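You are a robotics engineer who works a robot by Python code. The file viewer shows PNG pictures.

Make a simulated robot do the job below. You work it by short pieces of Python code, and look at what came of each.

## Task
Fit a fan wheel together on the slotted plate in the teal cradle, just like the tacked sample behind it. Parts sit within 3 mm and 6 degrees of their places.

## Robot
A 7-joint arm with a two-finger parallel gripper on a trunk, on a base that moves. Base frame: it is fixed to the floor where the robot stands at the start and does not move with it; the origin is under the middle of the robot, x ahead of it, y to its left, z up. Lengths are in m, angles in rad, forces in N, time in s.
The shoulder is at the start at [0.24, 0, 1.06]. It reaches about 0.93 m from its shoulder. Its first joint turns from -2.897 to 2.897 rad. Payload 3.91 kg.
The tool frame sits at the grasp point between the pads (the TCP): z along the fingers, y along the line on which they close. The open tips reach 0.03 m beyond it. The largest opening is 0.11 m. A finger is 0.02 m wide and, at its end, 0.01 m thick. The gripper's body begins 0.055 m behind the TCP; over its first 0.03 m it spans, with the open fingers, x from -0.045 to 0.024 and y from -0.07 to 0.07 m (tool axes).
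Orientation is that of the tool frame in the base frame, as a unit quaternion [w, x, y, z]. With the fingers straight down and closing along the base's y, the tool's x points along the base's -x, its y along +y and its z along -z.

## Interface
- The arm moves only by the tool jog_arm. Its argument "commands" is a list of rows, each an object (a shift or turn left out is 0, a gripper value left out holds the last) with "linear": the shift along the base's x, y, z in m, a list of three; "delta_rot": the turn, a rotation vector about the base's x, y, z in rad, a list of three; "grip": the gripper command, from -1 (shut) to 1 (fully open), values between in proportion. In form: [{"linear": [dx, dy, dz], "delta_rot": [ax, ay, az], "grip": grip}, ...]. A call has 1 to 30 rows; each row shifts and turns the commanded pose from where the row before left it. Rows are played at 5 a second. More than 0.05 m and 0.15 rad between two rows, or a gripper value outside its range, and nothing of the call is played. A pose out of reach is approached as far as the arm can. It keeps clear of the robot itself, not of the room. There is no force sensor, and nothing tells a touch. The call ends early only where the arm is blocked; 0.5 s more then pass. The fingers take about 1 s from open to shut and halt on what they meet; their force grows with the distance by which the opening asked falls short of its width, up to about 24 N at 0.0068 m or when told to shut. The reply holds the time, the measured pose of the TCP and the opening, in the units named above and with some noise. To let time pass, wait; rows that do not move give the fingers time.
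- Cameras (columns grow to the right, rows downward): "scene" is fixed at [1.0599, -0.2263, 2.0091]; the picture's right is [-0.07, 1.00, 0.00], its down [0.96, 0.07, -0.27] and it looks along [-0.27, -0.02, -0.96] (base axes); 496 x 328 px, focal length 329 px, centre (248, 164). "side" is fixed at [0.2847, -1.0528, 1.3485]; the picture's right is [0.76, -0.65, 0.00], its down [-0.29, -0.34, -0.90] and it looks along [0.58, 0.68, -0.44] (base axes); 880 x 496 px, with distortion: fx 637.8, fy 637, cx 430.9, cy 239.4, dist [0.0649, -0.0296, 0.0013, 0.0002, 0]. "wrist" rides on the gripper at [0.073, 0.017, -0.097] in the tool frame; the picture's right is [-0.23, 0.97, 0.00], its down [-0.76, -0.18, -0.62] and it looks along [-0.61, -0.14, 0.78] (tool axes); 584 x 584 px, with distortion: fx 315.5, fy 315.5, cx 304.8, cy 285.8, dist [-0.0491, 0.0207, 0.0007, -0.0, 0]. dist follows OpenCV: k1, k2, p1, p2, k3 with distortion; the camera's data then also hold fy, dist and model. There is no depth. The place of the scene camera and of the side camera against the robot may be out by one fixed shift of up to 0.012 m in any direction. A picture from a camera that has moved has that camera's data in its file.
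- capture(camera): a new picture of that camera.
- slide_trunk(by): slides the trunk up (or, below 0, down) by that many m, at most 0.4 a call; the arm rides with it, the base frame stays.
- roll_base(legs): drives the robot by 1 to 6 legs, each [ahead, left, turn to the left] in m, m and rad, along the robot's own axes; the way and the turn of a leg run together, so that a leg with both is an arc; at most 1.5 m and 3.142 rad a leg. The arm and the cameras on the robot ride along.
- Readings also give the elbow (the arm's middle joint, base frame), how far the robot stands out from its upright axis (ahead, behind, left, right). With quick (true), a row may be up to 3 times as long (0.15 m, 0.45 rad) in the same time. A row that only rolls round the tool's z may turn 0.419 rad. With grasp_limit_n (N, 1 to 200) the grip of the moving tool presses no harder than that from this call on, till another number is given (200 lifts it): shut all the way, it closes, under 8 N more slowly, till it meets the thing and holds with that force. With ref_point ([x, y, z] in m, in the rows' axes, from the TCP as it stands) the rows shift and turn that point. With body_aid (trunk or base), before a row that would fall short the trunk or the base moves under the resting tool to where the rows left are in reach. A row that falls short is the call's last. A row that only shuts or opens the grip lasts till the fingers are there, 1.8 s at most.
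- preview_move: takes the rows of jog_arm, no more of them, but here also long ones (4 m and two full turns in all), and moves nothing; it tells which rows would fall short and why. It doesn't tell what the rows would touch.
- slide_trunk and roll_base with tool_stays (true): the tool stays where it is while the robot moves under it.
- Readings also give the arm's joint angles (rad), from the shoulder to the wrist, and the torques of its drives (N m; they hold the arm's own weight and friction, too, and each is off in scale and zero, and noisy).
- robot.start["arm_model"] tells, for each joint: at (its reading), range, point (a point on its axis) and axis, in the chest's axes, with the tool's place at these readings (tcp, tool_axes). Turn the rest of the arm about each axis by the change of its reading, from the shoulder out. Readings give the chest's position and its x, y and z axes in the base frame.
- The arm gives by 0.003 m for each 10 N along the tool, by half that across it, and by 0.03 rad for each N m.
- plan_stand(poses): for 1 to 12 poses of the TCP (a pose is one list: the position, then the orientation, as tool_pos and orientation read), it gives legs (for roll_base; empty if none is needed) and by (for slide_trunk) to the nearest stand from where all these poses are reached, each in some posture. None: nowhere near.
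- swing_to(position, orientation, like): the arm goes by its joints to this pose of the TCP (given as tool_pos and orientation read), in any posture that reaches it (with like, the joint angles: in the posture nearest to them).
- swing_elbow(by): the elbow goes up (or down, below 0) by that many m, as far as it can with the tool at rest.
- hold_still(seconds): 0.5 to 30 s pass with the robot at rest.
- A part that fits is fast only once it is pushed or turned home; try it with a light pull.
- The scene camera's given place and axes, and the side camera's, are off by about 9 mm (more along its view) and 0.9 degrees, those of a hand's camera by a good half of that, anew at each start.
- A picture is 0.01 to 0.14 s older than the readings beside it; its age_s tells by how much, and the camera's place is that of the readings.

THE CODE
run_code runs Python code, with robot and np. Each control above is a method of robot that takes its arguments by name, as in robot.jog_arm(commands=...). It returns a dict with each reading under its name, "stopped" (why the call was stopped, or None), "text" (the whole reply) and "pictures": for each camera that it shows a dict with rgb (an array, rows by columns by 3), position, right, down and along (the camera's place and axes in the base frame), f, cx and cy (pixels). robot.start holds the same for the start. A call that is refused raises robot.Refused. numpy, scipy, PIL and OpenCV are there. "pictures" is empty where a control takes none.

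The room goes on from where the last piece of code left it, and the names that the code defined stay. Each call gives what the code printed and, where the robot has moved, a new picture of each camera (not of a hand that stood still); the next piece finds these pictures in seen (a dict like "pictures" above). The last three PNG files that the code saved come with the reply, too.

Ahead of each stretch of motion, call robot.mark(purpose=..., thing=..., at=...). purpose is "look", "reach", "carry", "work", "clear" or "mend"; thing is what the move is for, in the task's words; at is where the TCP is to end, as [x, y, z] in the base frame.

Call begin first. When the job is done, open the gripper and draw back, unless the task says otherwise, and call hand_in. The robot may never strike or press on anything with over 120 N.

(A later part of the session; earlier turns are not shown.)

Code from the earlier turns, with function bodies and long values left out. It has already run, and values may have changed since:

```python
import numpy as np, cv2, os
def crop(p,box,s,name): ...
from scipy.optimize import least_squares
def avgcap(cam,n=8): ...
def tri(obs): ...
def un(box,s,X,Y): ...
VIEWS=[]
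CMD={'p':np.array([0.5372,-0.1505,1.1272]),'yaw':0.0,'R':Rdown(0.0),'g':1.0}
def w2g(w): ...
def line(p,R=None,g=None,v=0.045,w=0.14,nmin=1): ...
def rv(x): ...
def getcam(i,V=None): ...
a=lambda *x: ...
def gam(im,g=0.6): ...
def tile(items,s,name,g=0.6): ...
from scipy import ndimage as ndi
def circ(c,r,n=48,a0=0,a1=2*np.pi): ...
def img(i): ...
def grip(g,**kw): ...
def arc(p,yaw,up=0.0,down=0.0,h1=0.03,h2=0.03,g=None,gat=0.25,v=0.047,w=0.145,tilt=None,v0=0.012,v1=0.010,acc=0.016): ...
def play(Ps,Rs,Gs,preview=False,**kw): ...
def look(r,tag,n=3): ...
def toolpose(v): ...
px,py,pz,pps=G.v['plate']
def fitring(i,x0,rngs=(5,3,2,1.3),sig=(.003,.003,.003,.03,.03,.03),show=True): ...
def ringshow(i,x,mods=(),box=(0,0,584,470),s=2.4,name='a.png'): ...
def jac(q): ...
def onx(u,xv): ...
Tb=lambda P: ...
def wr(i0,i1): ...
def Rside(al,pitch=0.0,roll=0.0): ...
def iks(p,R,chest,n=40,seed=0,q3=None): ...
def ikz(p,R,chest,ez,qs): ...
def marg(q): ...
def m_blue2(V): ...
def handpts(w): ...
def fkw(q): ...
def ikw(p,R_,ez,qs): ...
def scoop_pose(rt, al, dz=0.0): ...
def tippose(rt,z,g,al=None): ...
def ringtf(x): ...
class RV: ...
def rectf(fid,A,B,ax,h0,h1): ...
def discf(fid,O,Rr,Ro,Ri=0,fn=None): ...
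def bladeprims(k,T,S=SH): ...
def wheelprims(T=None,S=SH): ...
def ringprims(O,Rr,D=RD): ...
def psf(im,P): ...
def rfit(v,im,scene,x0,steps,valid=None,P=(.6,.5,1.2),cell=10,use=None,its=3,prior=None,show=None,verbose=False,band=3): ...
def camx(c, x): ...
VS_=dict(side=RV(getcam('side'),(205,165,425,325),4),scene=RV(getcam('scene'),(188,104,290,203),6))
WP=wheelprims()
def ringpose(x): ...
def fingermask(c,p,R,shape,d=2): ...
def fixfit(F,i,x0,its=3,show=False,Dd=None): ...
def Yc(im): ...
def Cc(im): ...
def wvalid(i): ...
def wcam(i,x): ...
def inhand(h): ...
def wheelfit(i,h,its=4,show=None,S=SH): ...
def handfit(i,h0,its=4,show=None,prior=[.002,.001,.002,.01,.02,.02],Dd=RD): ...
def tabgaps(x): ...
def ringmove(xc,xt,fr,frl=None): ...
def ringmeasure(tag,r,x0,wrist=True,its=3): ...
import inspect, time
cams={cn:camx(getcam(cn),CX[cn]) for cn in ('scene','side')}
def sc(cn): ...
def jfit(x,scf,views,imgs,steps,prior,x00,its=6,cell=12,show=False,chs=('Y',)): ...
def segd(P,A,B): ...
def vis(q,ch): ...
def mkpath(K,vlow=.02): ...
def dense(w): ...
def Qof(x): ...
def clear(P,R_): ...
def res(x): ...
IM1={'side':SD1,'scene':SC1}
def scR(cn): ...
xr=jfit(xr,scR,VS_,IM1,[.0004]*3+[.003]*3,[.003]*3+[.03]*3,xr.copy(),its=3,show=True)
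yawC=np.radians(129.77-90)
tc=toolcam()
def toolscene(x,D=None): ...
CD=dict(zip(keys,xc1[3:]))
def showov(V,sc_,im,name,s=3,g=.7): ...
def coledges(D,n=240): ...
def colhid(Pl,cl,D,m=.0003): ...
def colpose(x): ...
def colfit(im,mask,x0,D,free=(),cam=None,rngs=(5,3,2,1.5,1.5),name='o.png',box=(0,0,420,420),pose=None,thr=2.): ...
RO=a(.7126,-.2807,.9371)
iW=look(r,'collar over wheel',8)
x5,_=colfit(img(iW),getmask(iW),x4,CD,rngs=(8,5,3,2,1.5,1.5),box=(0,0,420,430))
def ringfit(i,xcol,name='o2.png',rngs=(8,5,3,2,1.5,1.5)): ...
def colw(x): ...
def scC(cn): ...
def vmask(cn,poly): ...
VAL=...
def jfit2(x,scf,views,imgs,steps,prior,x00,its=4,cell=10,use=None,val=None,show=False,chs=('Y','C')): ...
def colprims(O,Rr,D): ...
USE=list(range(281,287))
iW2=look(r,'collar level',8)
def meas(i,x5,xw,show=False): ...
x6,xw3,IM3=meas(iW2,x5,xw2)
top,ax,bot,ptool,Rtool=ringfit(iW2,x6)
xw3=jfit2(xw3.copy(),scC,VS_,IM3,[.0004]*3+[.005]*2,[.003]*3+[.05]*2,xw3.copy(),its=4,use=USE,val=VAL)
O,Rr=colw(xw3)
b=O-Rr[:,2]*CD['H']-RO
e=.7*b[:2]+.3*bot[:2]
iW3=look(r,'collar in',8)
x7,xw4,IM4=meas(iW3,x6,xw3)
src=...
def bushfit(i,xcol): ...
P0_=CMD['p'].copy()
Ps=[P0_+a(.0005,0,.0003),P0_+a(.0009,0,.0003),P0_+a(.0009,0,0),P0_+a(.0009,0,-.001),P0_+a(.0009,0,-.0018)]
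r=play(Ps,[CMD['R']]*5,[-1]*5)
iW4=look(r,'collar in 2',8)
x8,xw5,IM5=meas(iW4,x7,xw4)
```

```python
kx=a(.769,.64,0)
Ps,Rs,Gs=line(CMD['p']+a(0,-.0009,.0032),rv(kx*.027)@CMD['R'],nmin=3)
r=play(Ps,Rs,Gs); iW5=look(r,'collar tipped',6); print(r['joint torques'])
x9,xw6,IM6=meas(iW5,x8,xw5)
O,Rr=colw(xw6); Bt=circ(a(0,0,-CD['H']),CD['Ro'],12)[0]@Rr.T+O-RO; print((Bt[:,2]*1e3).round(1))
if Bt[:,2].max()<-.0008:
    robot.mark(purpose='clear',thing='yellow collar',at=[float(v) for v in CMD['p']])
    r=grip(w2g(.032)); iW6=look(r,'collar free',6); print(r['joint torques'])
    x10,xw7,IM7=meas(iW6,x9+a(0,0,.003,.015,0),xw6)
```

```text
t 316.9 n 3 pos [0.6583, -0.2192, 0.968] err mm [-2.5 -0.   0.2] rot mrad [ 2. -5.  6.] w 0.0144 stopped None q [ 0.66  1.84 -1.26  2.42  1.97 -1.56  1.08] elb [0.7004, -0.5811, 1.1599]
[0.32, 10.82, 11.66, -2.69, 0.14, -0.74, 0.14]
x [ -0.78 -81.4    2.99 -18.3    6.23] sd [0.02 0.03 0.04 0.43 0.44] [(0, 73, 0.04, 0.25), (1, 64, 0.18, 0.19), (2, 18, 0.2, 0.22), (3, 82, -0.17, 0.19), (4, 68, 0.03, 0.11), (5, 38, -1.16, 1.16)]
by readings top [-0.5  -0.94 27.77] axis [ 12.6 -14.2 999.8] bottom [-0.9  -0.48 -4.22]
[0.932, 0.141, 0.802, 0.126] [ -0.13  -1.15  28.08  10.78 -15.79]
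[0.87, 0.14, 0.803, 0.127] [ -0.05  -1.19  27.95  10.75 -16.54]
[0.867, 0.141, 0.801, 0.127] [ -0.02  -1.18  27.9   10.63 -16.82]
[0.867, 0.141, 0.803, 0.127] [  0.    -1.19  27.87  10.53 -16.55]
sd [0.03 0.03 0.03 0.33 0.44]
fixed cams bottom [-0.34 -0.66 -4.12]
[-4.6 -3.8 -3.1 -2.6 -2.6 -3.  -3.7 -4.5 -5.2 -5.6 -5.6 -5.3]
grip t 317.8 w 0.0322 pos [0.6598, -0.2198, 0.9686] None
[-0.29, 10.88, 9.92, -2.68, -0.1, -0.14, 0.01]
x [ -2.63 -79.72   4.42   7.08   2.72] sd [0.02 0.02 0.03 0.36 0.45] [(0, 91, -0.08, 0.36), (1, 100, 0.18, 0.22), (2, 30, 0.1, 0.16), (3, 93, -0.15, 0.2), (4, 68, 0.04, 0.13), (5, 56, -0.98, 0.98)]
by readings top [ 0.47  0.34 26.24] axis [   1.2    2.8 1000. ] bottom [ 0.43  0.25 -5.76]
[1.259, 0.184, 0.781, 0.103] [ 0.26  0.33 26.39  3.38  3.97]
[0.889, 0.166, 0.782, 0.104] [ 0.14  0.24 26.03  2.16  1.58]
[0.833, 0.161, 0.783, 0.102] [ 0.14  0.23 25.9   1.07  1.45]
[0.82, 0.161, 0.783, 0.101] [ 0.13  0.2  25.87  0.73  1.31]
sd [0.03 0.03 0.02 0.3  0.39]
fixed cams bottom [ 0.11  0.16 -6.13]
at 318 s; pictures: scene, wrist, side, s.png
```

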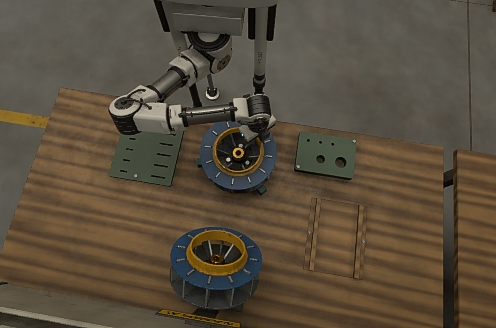

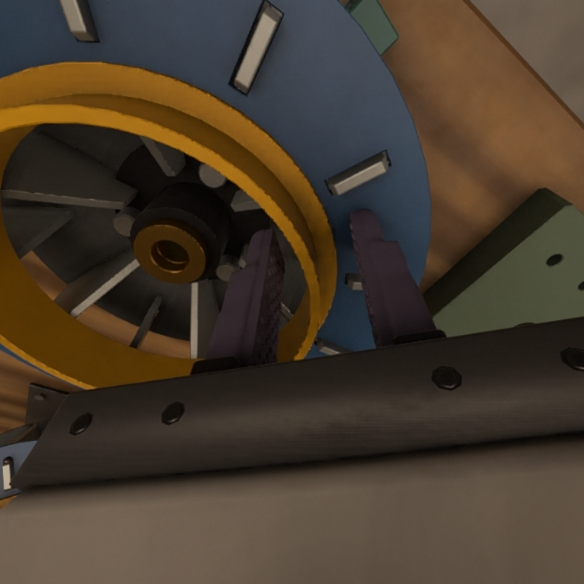

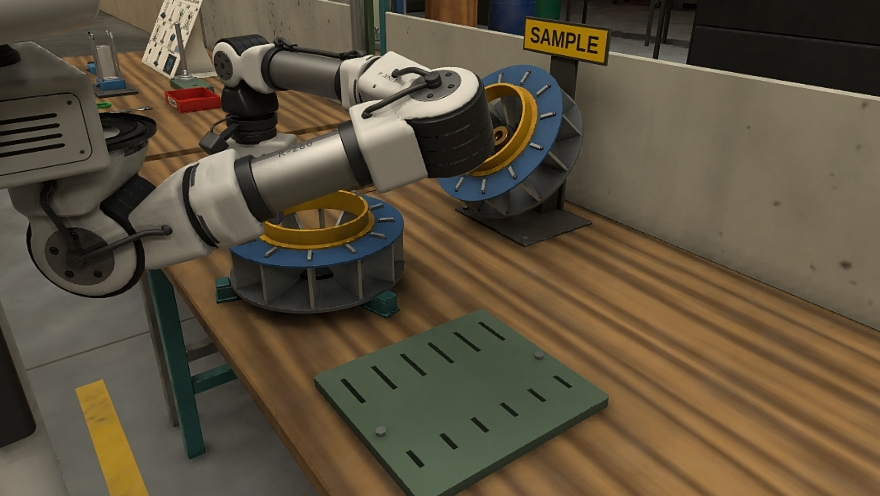

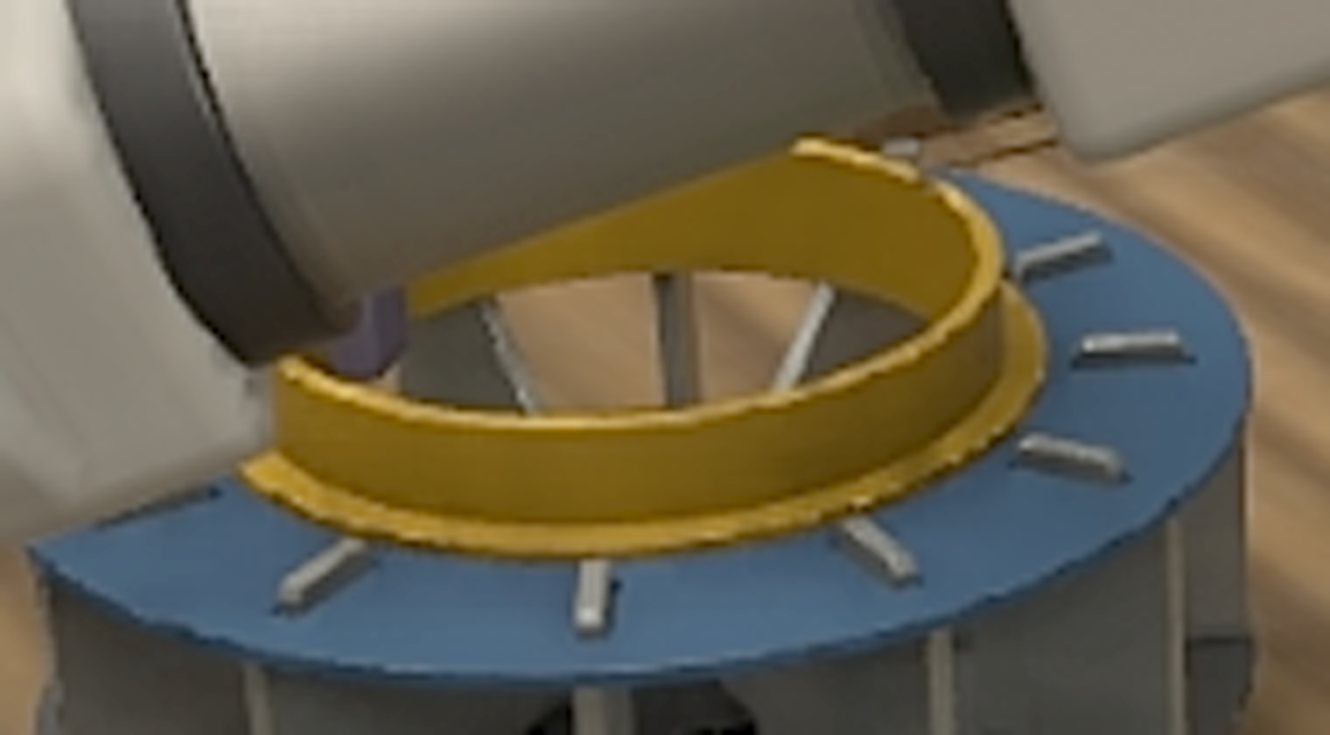

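```python
cs_,cd_=getcam('scene'),getcam('side')
# rough sample frame from the collar's top rim, seen in both cameras
ptsS=[un((430,60,590,215),7,X,Y) for X,Y in ((500,168),(620,208),(660,320),(622,480),(500,635),(290,730),(170,680),(130,560),(175,390),(300,238))]
ptsC=[np.array(p)/2 for p in ((432,462),(470,472),(490,500),(470,527),(432,535),(395,524),(378,497),(398,470))]
def frame(x): return x[:3],rv(a(x[3],x[4],0))
def f(x):
    O,Rr=frame(x); P=circ(a(0,0,0),.077,720)[0]@Rr.T+O; out=[]
    for c,pp in ((cd_,ptsS),(cs_,ptsC)):
        uv=c.proj(P); out+=[np.linalg.norm(uv-p,axis=1).min() for p in pp]
    return np.array(out)
so=least_squares(f,a(1.06,-.32,1.05,0,-.85),diff_step=1e-3,x_scale=a(.01,.01,.01,.1,.1)); print(so.x,so.fun.round(1))
VSm={'side':RV(cd_,(425,58,570,210),4),'scene':RV(cs_,(162,218,270,298),6)}
def scS(cn):
    def g(x):
        O,Rr=frame(x); D=dict(CD); D['hw']=.022; D['tf']=min(.004,x[5]-.022); Or=O-Rr[:,2]*x[5]
        return cams[cn]+([discf(11,Or,Rr,.132,.08),('c',12,Or,Rr,.132,-.004,0,1)]+colprims(O,Rr,D),)
    return g
xs=np.r_[so.x,.026]
xs=jfit2(xs,scS,VSm,IM1,[.0005]*3+[.005]*2+[.0005],[.01]*3+[.1]*2+[.005],xs.copy(),its=8)
for cn in VSm: showov(VSm[cn],scS(cn)(xs),IM1[cn]['rgb'],f'o_{cn}.png')
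```

```text
[ 1.0393 -0.307   1.039  -0.0513 -0.8534] [0.3 0.1 0.8 0.7 0.3 1.  0.4 0.2 0.3 1.  0.1 0.4 0.1 0.2 0.8 1.5 1.8 0.5]
[1.089, 0.188, 1.531, 0.291] [1038.67 -307.15 1038.58  -62.34 -857.91   26.3 ]
[0.937, 0.167, 1.466, 0.253] [1038.16 -307.35 1038.39  -69.32 -861.88   26.41]
[0.858, 0.164, 1.357, 0.231] [1037.65 -307.66 1038.35  -72.88 -864.61   26.42]
[0.832, 0.163, 1.199, 0.225] [1037.2  -308.   1038.42  -75.15 -866.34   26.39]
[0.819, 0.162, 1.018, 0.216] [1036.77 -308.36 1038.53  -76.81 -867.35   26.31]
[0.81, 0.161, 0.961, 0.216] [1036.37 -308.71 1038.64  -77.81 -867.8    26.29]
[0.806, 0.161, 0.949, 0.214] [1036.08 -308.97 1038.74  -78.41 -867.74   26.27]
[0.801, 0.161, 0.94, 0.214] [1035.91 -309.14 1038.8   -78.78 -867.62   26.26]
sd [0.02 0.02 0.02 0.22 0.23 0.04]
at 318 s; pictures: o_side.png, o_scene.png
```

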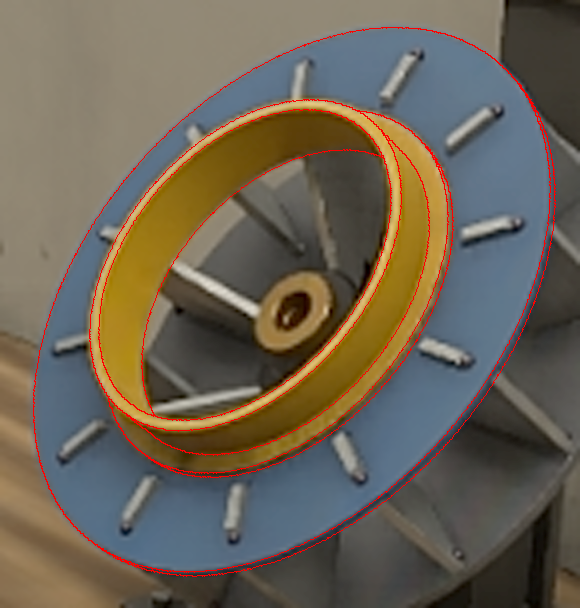

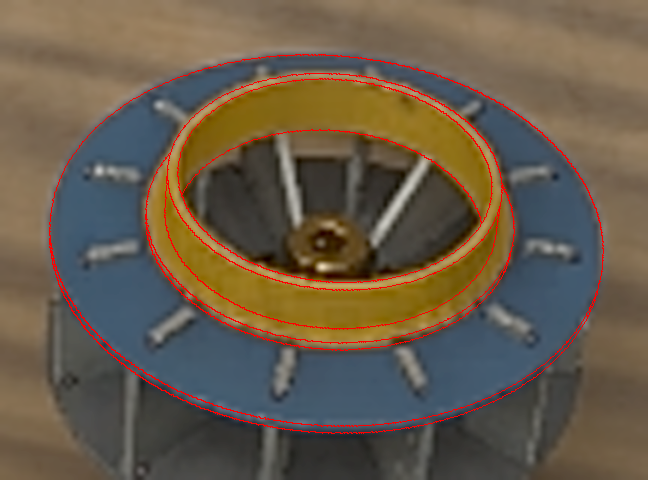

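```python
Pe=a(.655,-.15,1.12)
Ps,Rs,Gs=arc(Pe,yawC,up=.04,down=0,h1=.05,h2=-.03,g=1.0,gat=.15,v=.04,v0=.005,acc=.008)
pv=play(Ps,Rs,Gs,preview=True)['text']; print(len(Ps),pv,np.round(Ps,3),Gs)
if pv.startswith('every'):
    robot.mark(purpose='clear',thing='yellow collar',at=[float(v) for v in Pe])
    r=play(Ps,Rs,Gs); iE=look(r,'end',8); print(r['width'])
    IME={'side':avgcap('side',16)[0],'scene':avgcap('scene',16)[0]}
    crop(gam(VIEWS[iE]['rgb'],.7),(0,0,450,380),3,'w.png'); tile([(IME['side'],(200,60,600,330))],3.4,'s.png',g=.7); tile([(IME['scene'],(150,100,310,320))],5,'t.png',g=.7)
```

```text
8 every row is in reach [[ 0.661 -0.219  0.976]
 [ 0.661 -0.219  0.992]
 [ 0.661 -0.219  1.016]
 [ 0.66  -0.207  1.044]
 [ 0.658 -0.185  1.071]
 [ 0.656 -0.166  1.091]
 [ 0.655 -0.154  1.107]
 [ 0.655 -0.15   1.12 ]] [-0.4181818181818182, -0.4181818181818182, -0.4181818181818182, 1.0, 1.0, 1.0, 1.0, 1.0]
t 319.9 n 8 pos [0.6558, -0.1482, 1.1208] err mm [0.8 1.8 0.8] rot mrad [ 1. -2.  4.] w 0.1097 stopped None q [ 0.4   2.02 -1.03  2.05  2.23 -1.78  1.12] elb [0.7118, -0.492, 1.2261]
0.1097
at 320 s; pictures: scene, wrist, side, w.png, s.png, t.png
```

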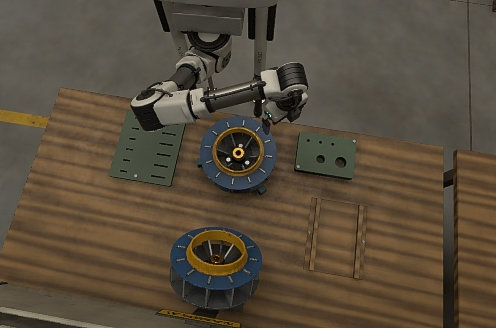

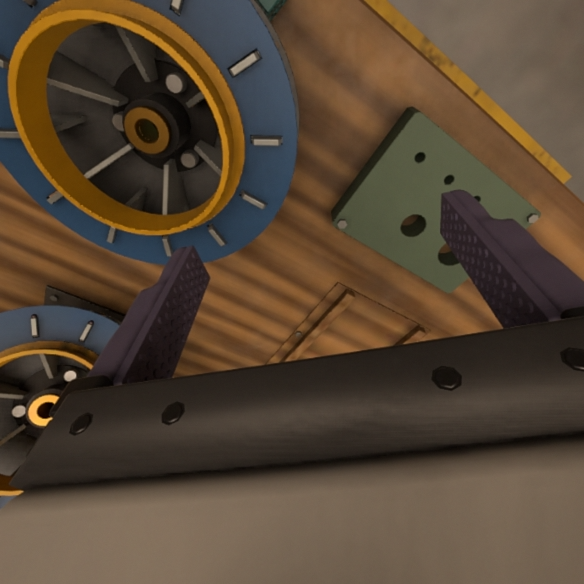

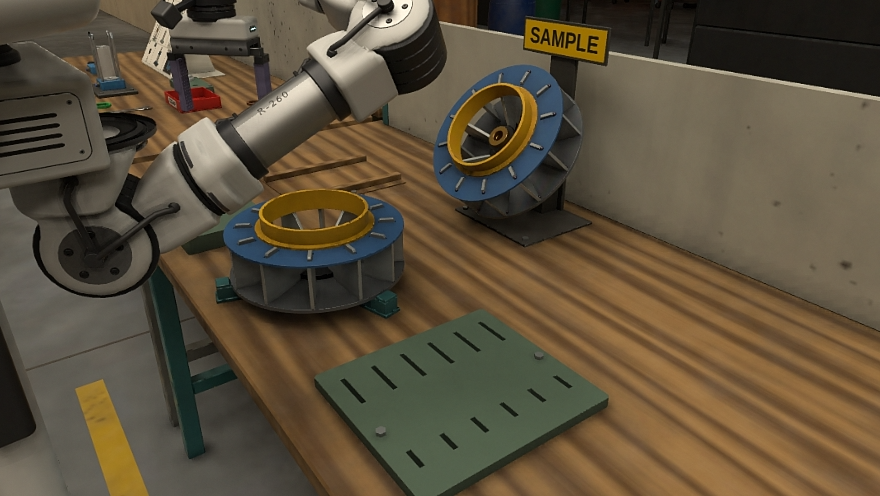

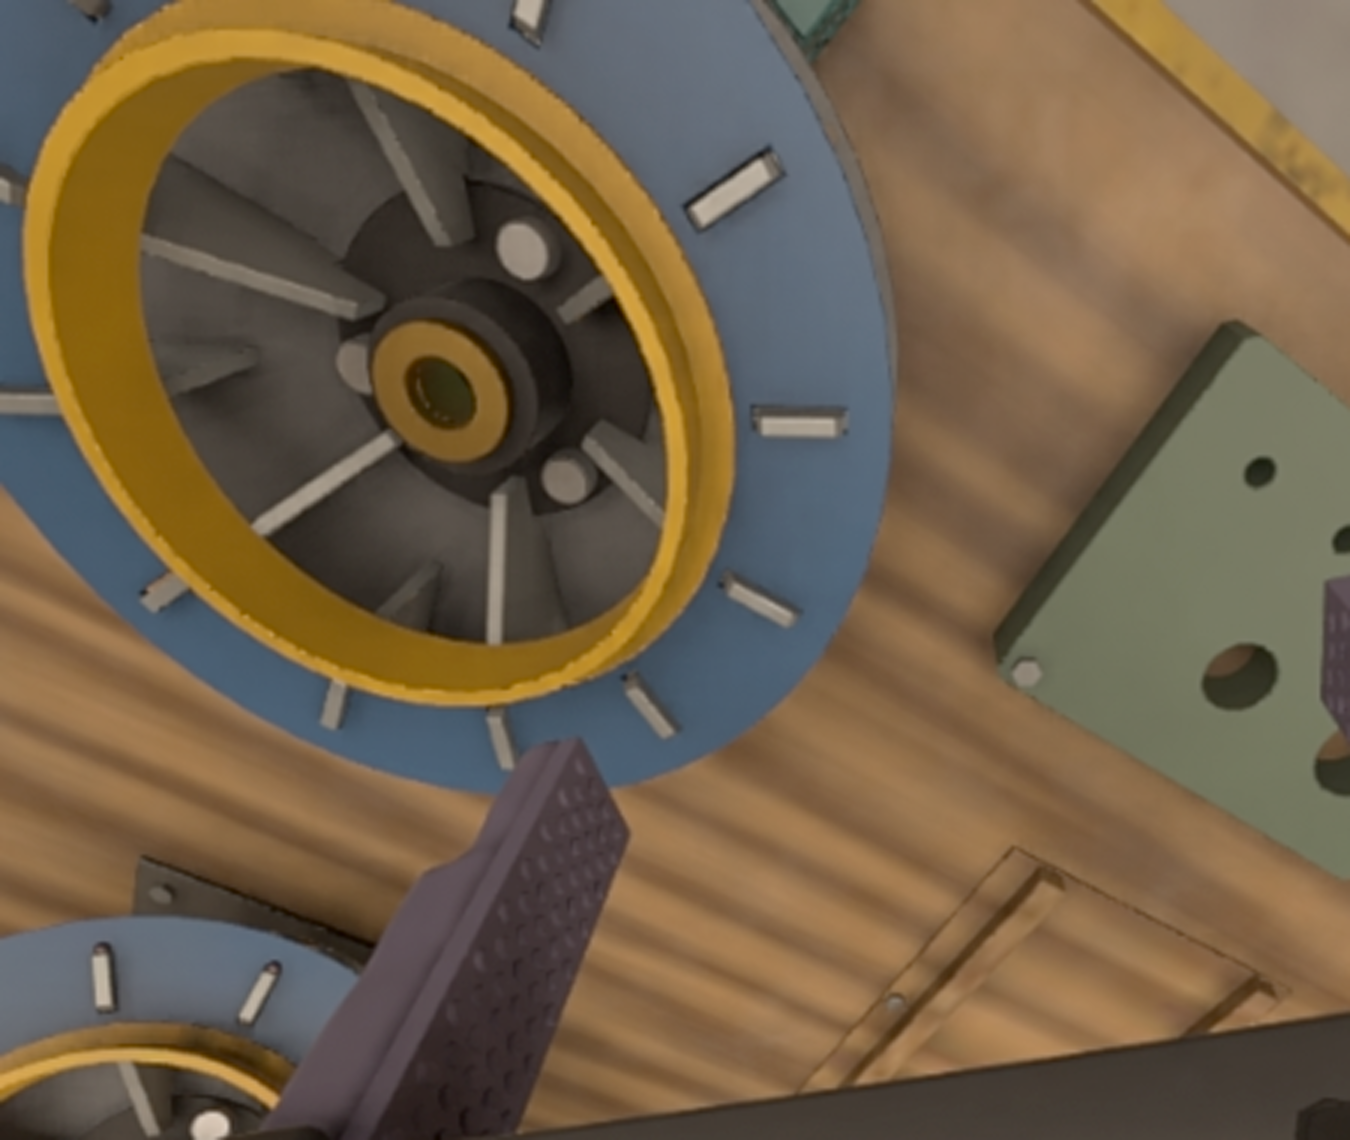

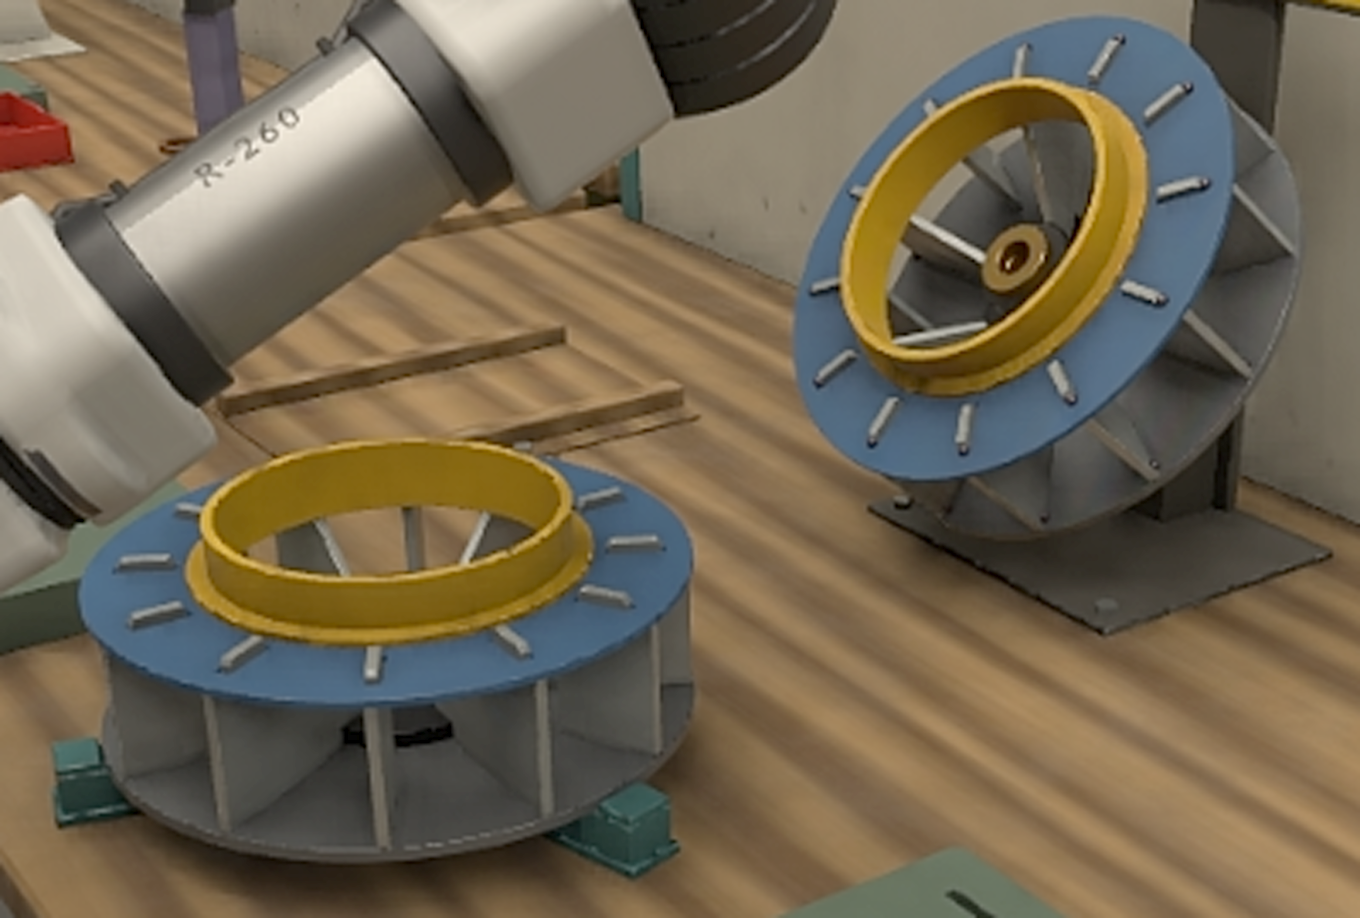

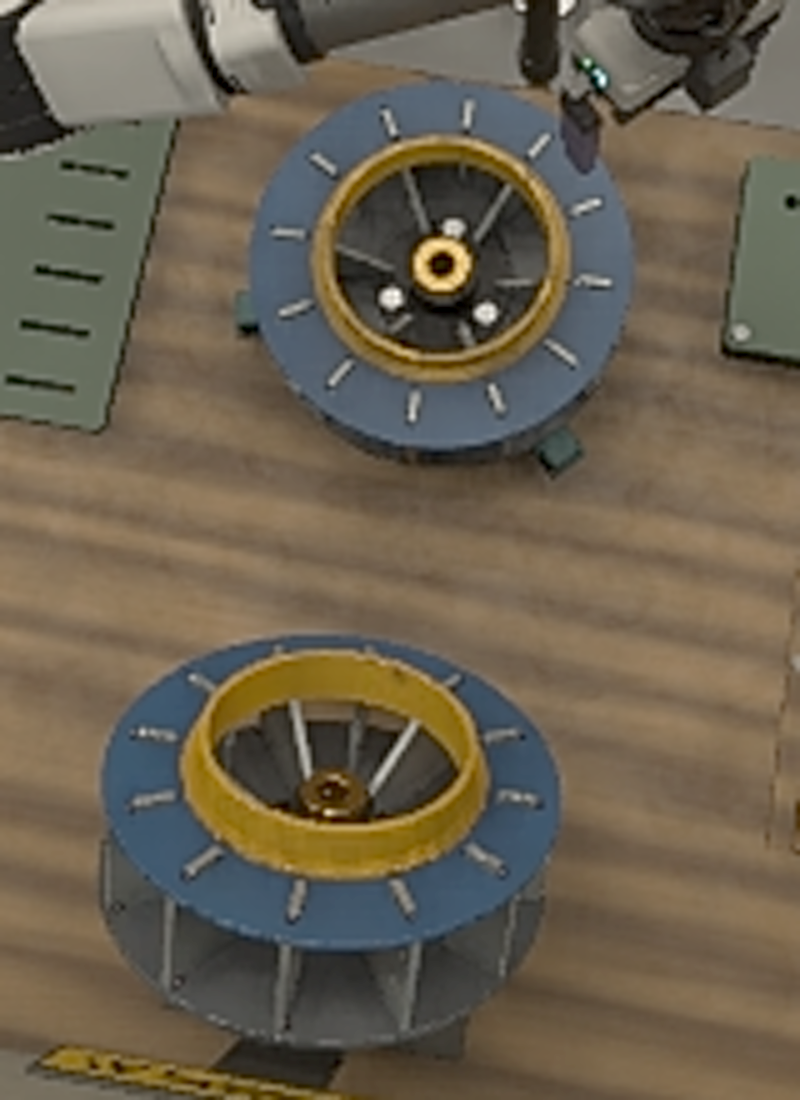

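```python
VALE={'side':vmask('side',[(-40,360),(30,300),(140,170),(200,60),(330,-40),(-40,-40)]),'scene':vmask('scene',[(-30,100),(330,30),(420,40),(440,135),(490,135),(500,60),(640,60),(640,-30),(-30,-30)])}
CD.update(hw=.022,tf=.004)
def scE(cn):
    def f(x):
        O,Rr=ringpose(x[:6]); return cams[cn]+(WP+ringprims(O,Rr)+colprims(*colw(x[6:]),CD),)
    return f
xe=np.r_[xr,xw7]
xe=jfit2(xe,scE,VS_,IME,[.0004]*3+[.003]*3+[.0004]*3+[.005]*2,[.003]*3+[.03]*3+[.003]*3+[.03]*2,xe.copy(),its=3,val=VALE,chs=('Y',))
Oe,Re=ringpose(xe[:6]); print('ring vs plate centre mm',((Oe-a(px,py,0))*1e3).round(1),'collar vs plate',((colw(xe[6:])[0]-a(px,py,Oe[2]))*1e3).round(1))
class CW:
    def __init__(s,cn): s.c=getcam(cn); s.c.pos,s.c.R=cams[cn]
cS,cD=CW('scene').c,CW('side').c; cWr=getcam(iE)
Os,Rs_=frame(xs); Ors=Os-Rs_[:,2]*xs[5]
Xs,e=tri([(cD,un((430,60,590,215),7,480,531)),(cS,un((150,100,310,320),5,332,793))]); print('sample bush rel ring',(Rs_.T@(Xs-Ors)*1e3).round(1),e)
Xo,e=tri([(cWr,un((0,0,450,380),3,441,391)),(cS,un((150,100,310,320),5,441,264)),(cD,a(315.5,235.5))]); print('our bush rel ring',((Xo-Oe)*1e3).round(1),e)
for w_,s_ in (((524,249),(453,228)),((566,477),(485,313))):
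    X,e=tri([(cWr,un((0,0,450,380),3,*w_)),(cS,un((150,100,310,320),5,*s_))]); print('our pin',((X-Oe)*1e3).round(1),e, np.degrees(np.arctan2(*(X-Oe)[1::-1])-pps)%60)
for uv in ((70,376.5),(19,411)):
    d=cWr.ray(a(*uv)); n_=Rs_[:,2]; X=cWr.pos+d*((Ors+n_*(-.052)-cWr.pos)@n_)/(d@n_); print('sample pin (if at -52 mm)',(Rs_.T@(X-Ors)*1e3).round(1))
crop(gam(VIEWS[iE]['rgb'],.7),(0,300,140,500),6,'w.png')
```

```text
[0.638, 0.936] [-0.09 -0.76 -8.88  1.16  0.05  0.27  0.15  0.19 25.94  0.88  1.09]
[0.636, 0.934] [-0.09 -0.77 -8.88  1.61  0.08  0.48  0.17  0.19 25.96  0.71  1.15]
[0.635, 0.934] [-0.12 -0.82 -8.87  1.72  0.22  0.56  0.18  0.19 25.97  0.69  1.17]
sd [0.05 0.07 0.04 0.35 0.32 0.62 0.02 0.03 0.02 0.22 0.2 ]
ring vs plate centre mm [ -0.1  -0.8 937.2] collar vs plate [ 0.1 -0.5 25.9]
sample bush rel ring [  0.4  -0.5 -16.1] [array([ 0.1, -0. ]), array([ 0., -0.])]
our bush rel ring [ -1.1  -0.6 -17.8] [array([ 0.7, -1. ]), array([-0.1,  0.1]), array([ 0.2, -0.5])]
our pin [-39.2   4.6 -47.8] [array([-0., -0.]), array([0., 0.])] 58.599056316344324
our pin [ 22.1  32.2 -50. ] [array([-0., -0.]), array([0., 0.])] 0.8578478784477994
sample pin (if at -52 mm) [-37.1   2.3 -52. ]
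sample pin (if at -52 mm) [ 17.8 -37.2 -52. ]
at 320 s; pictures: w.png
```

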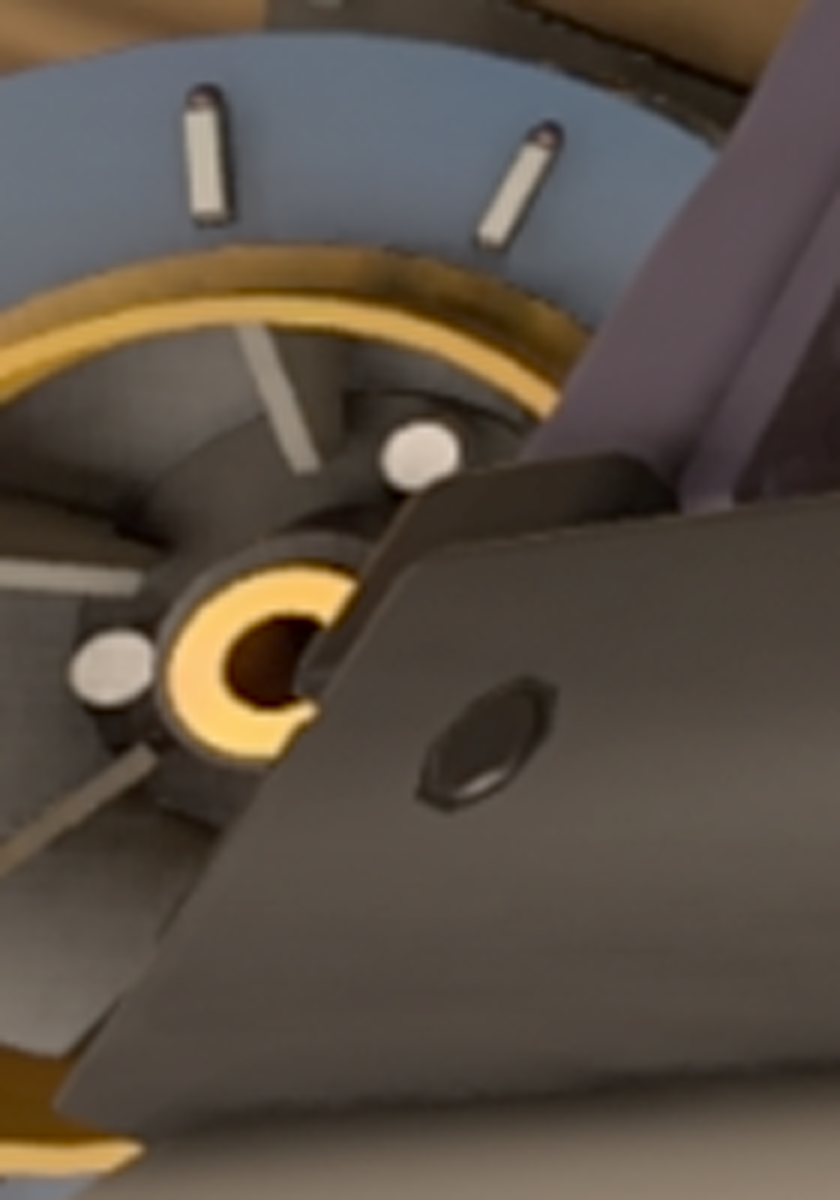

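Request:
hand_in()

```text
Handed in.
```

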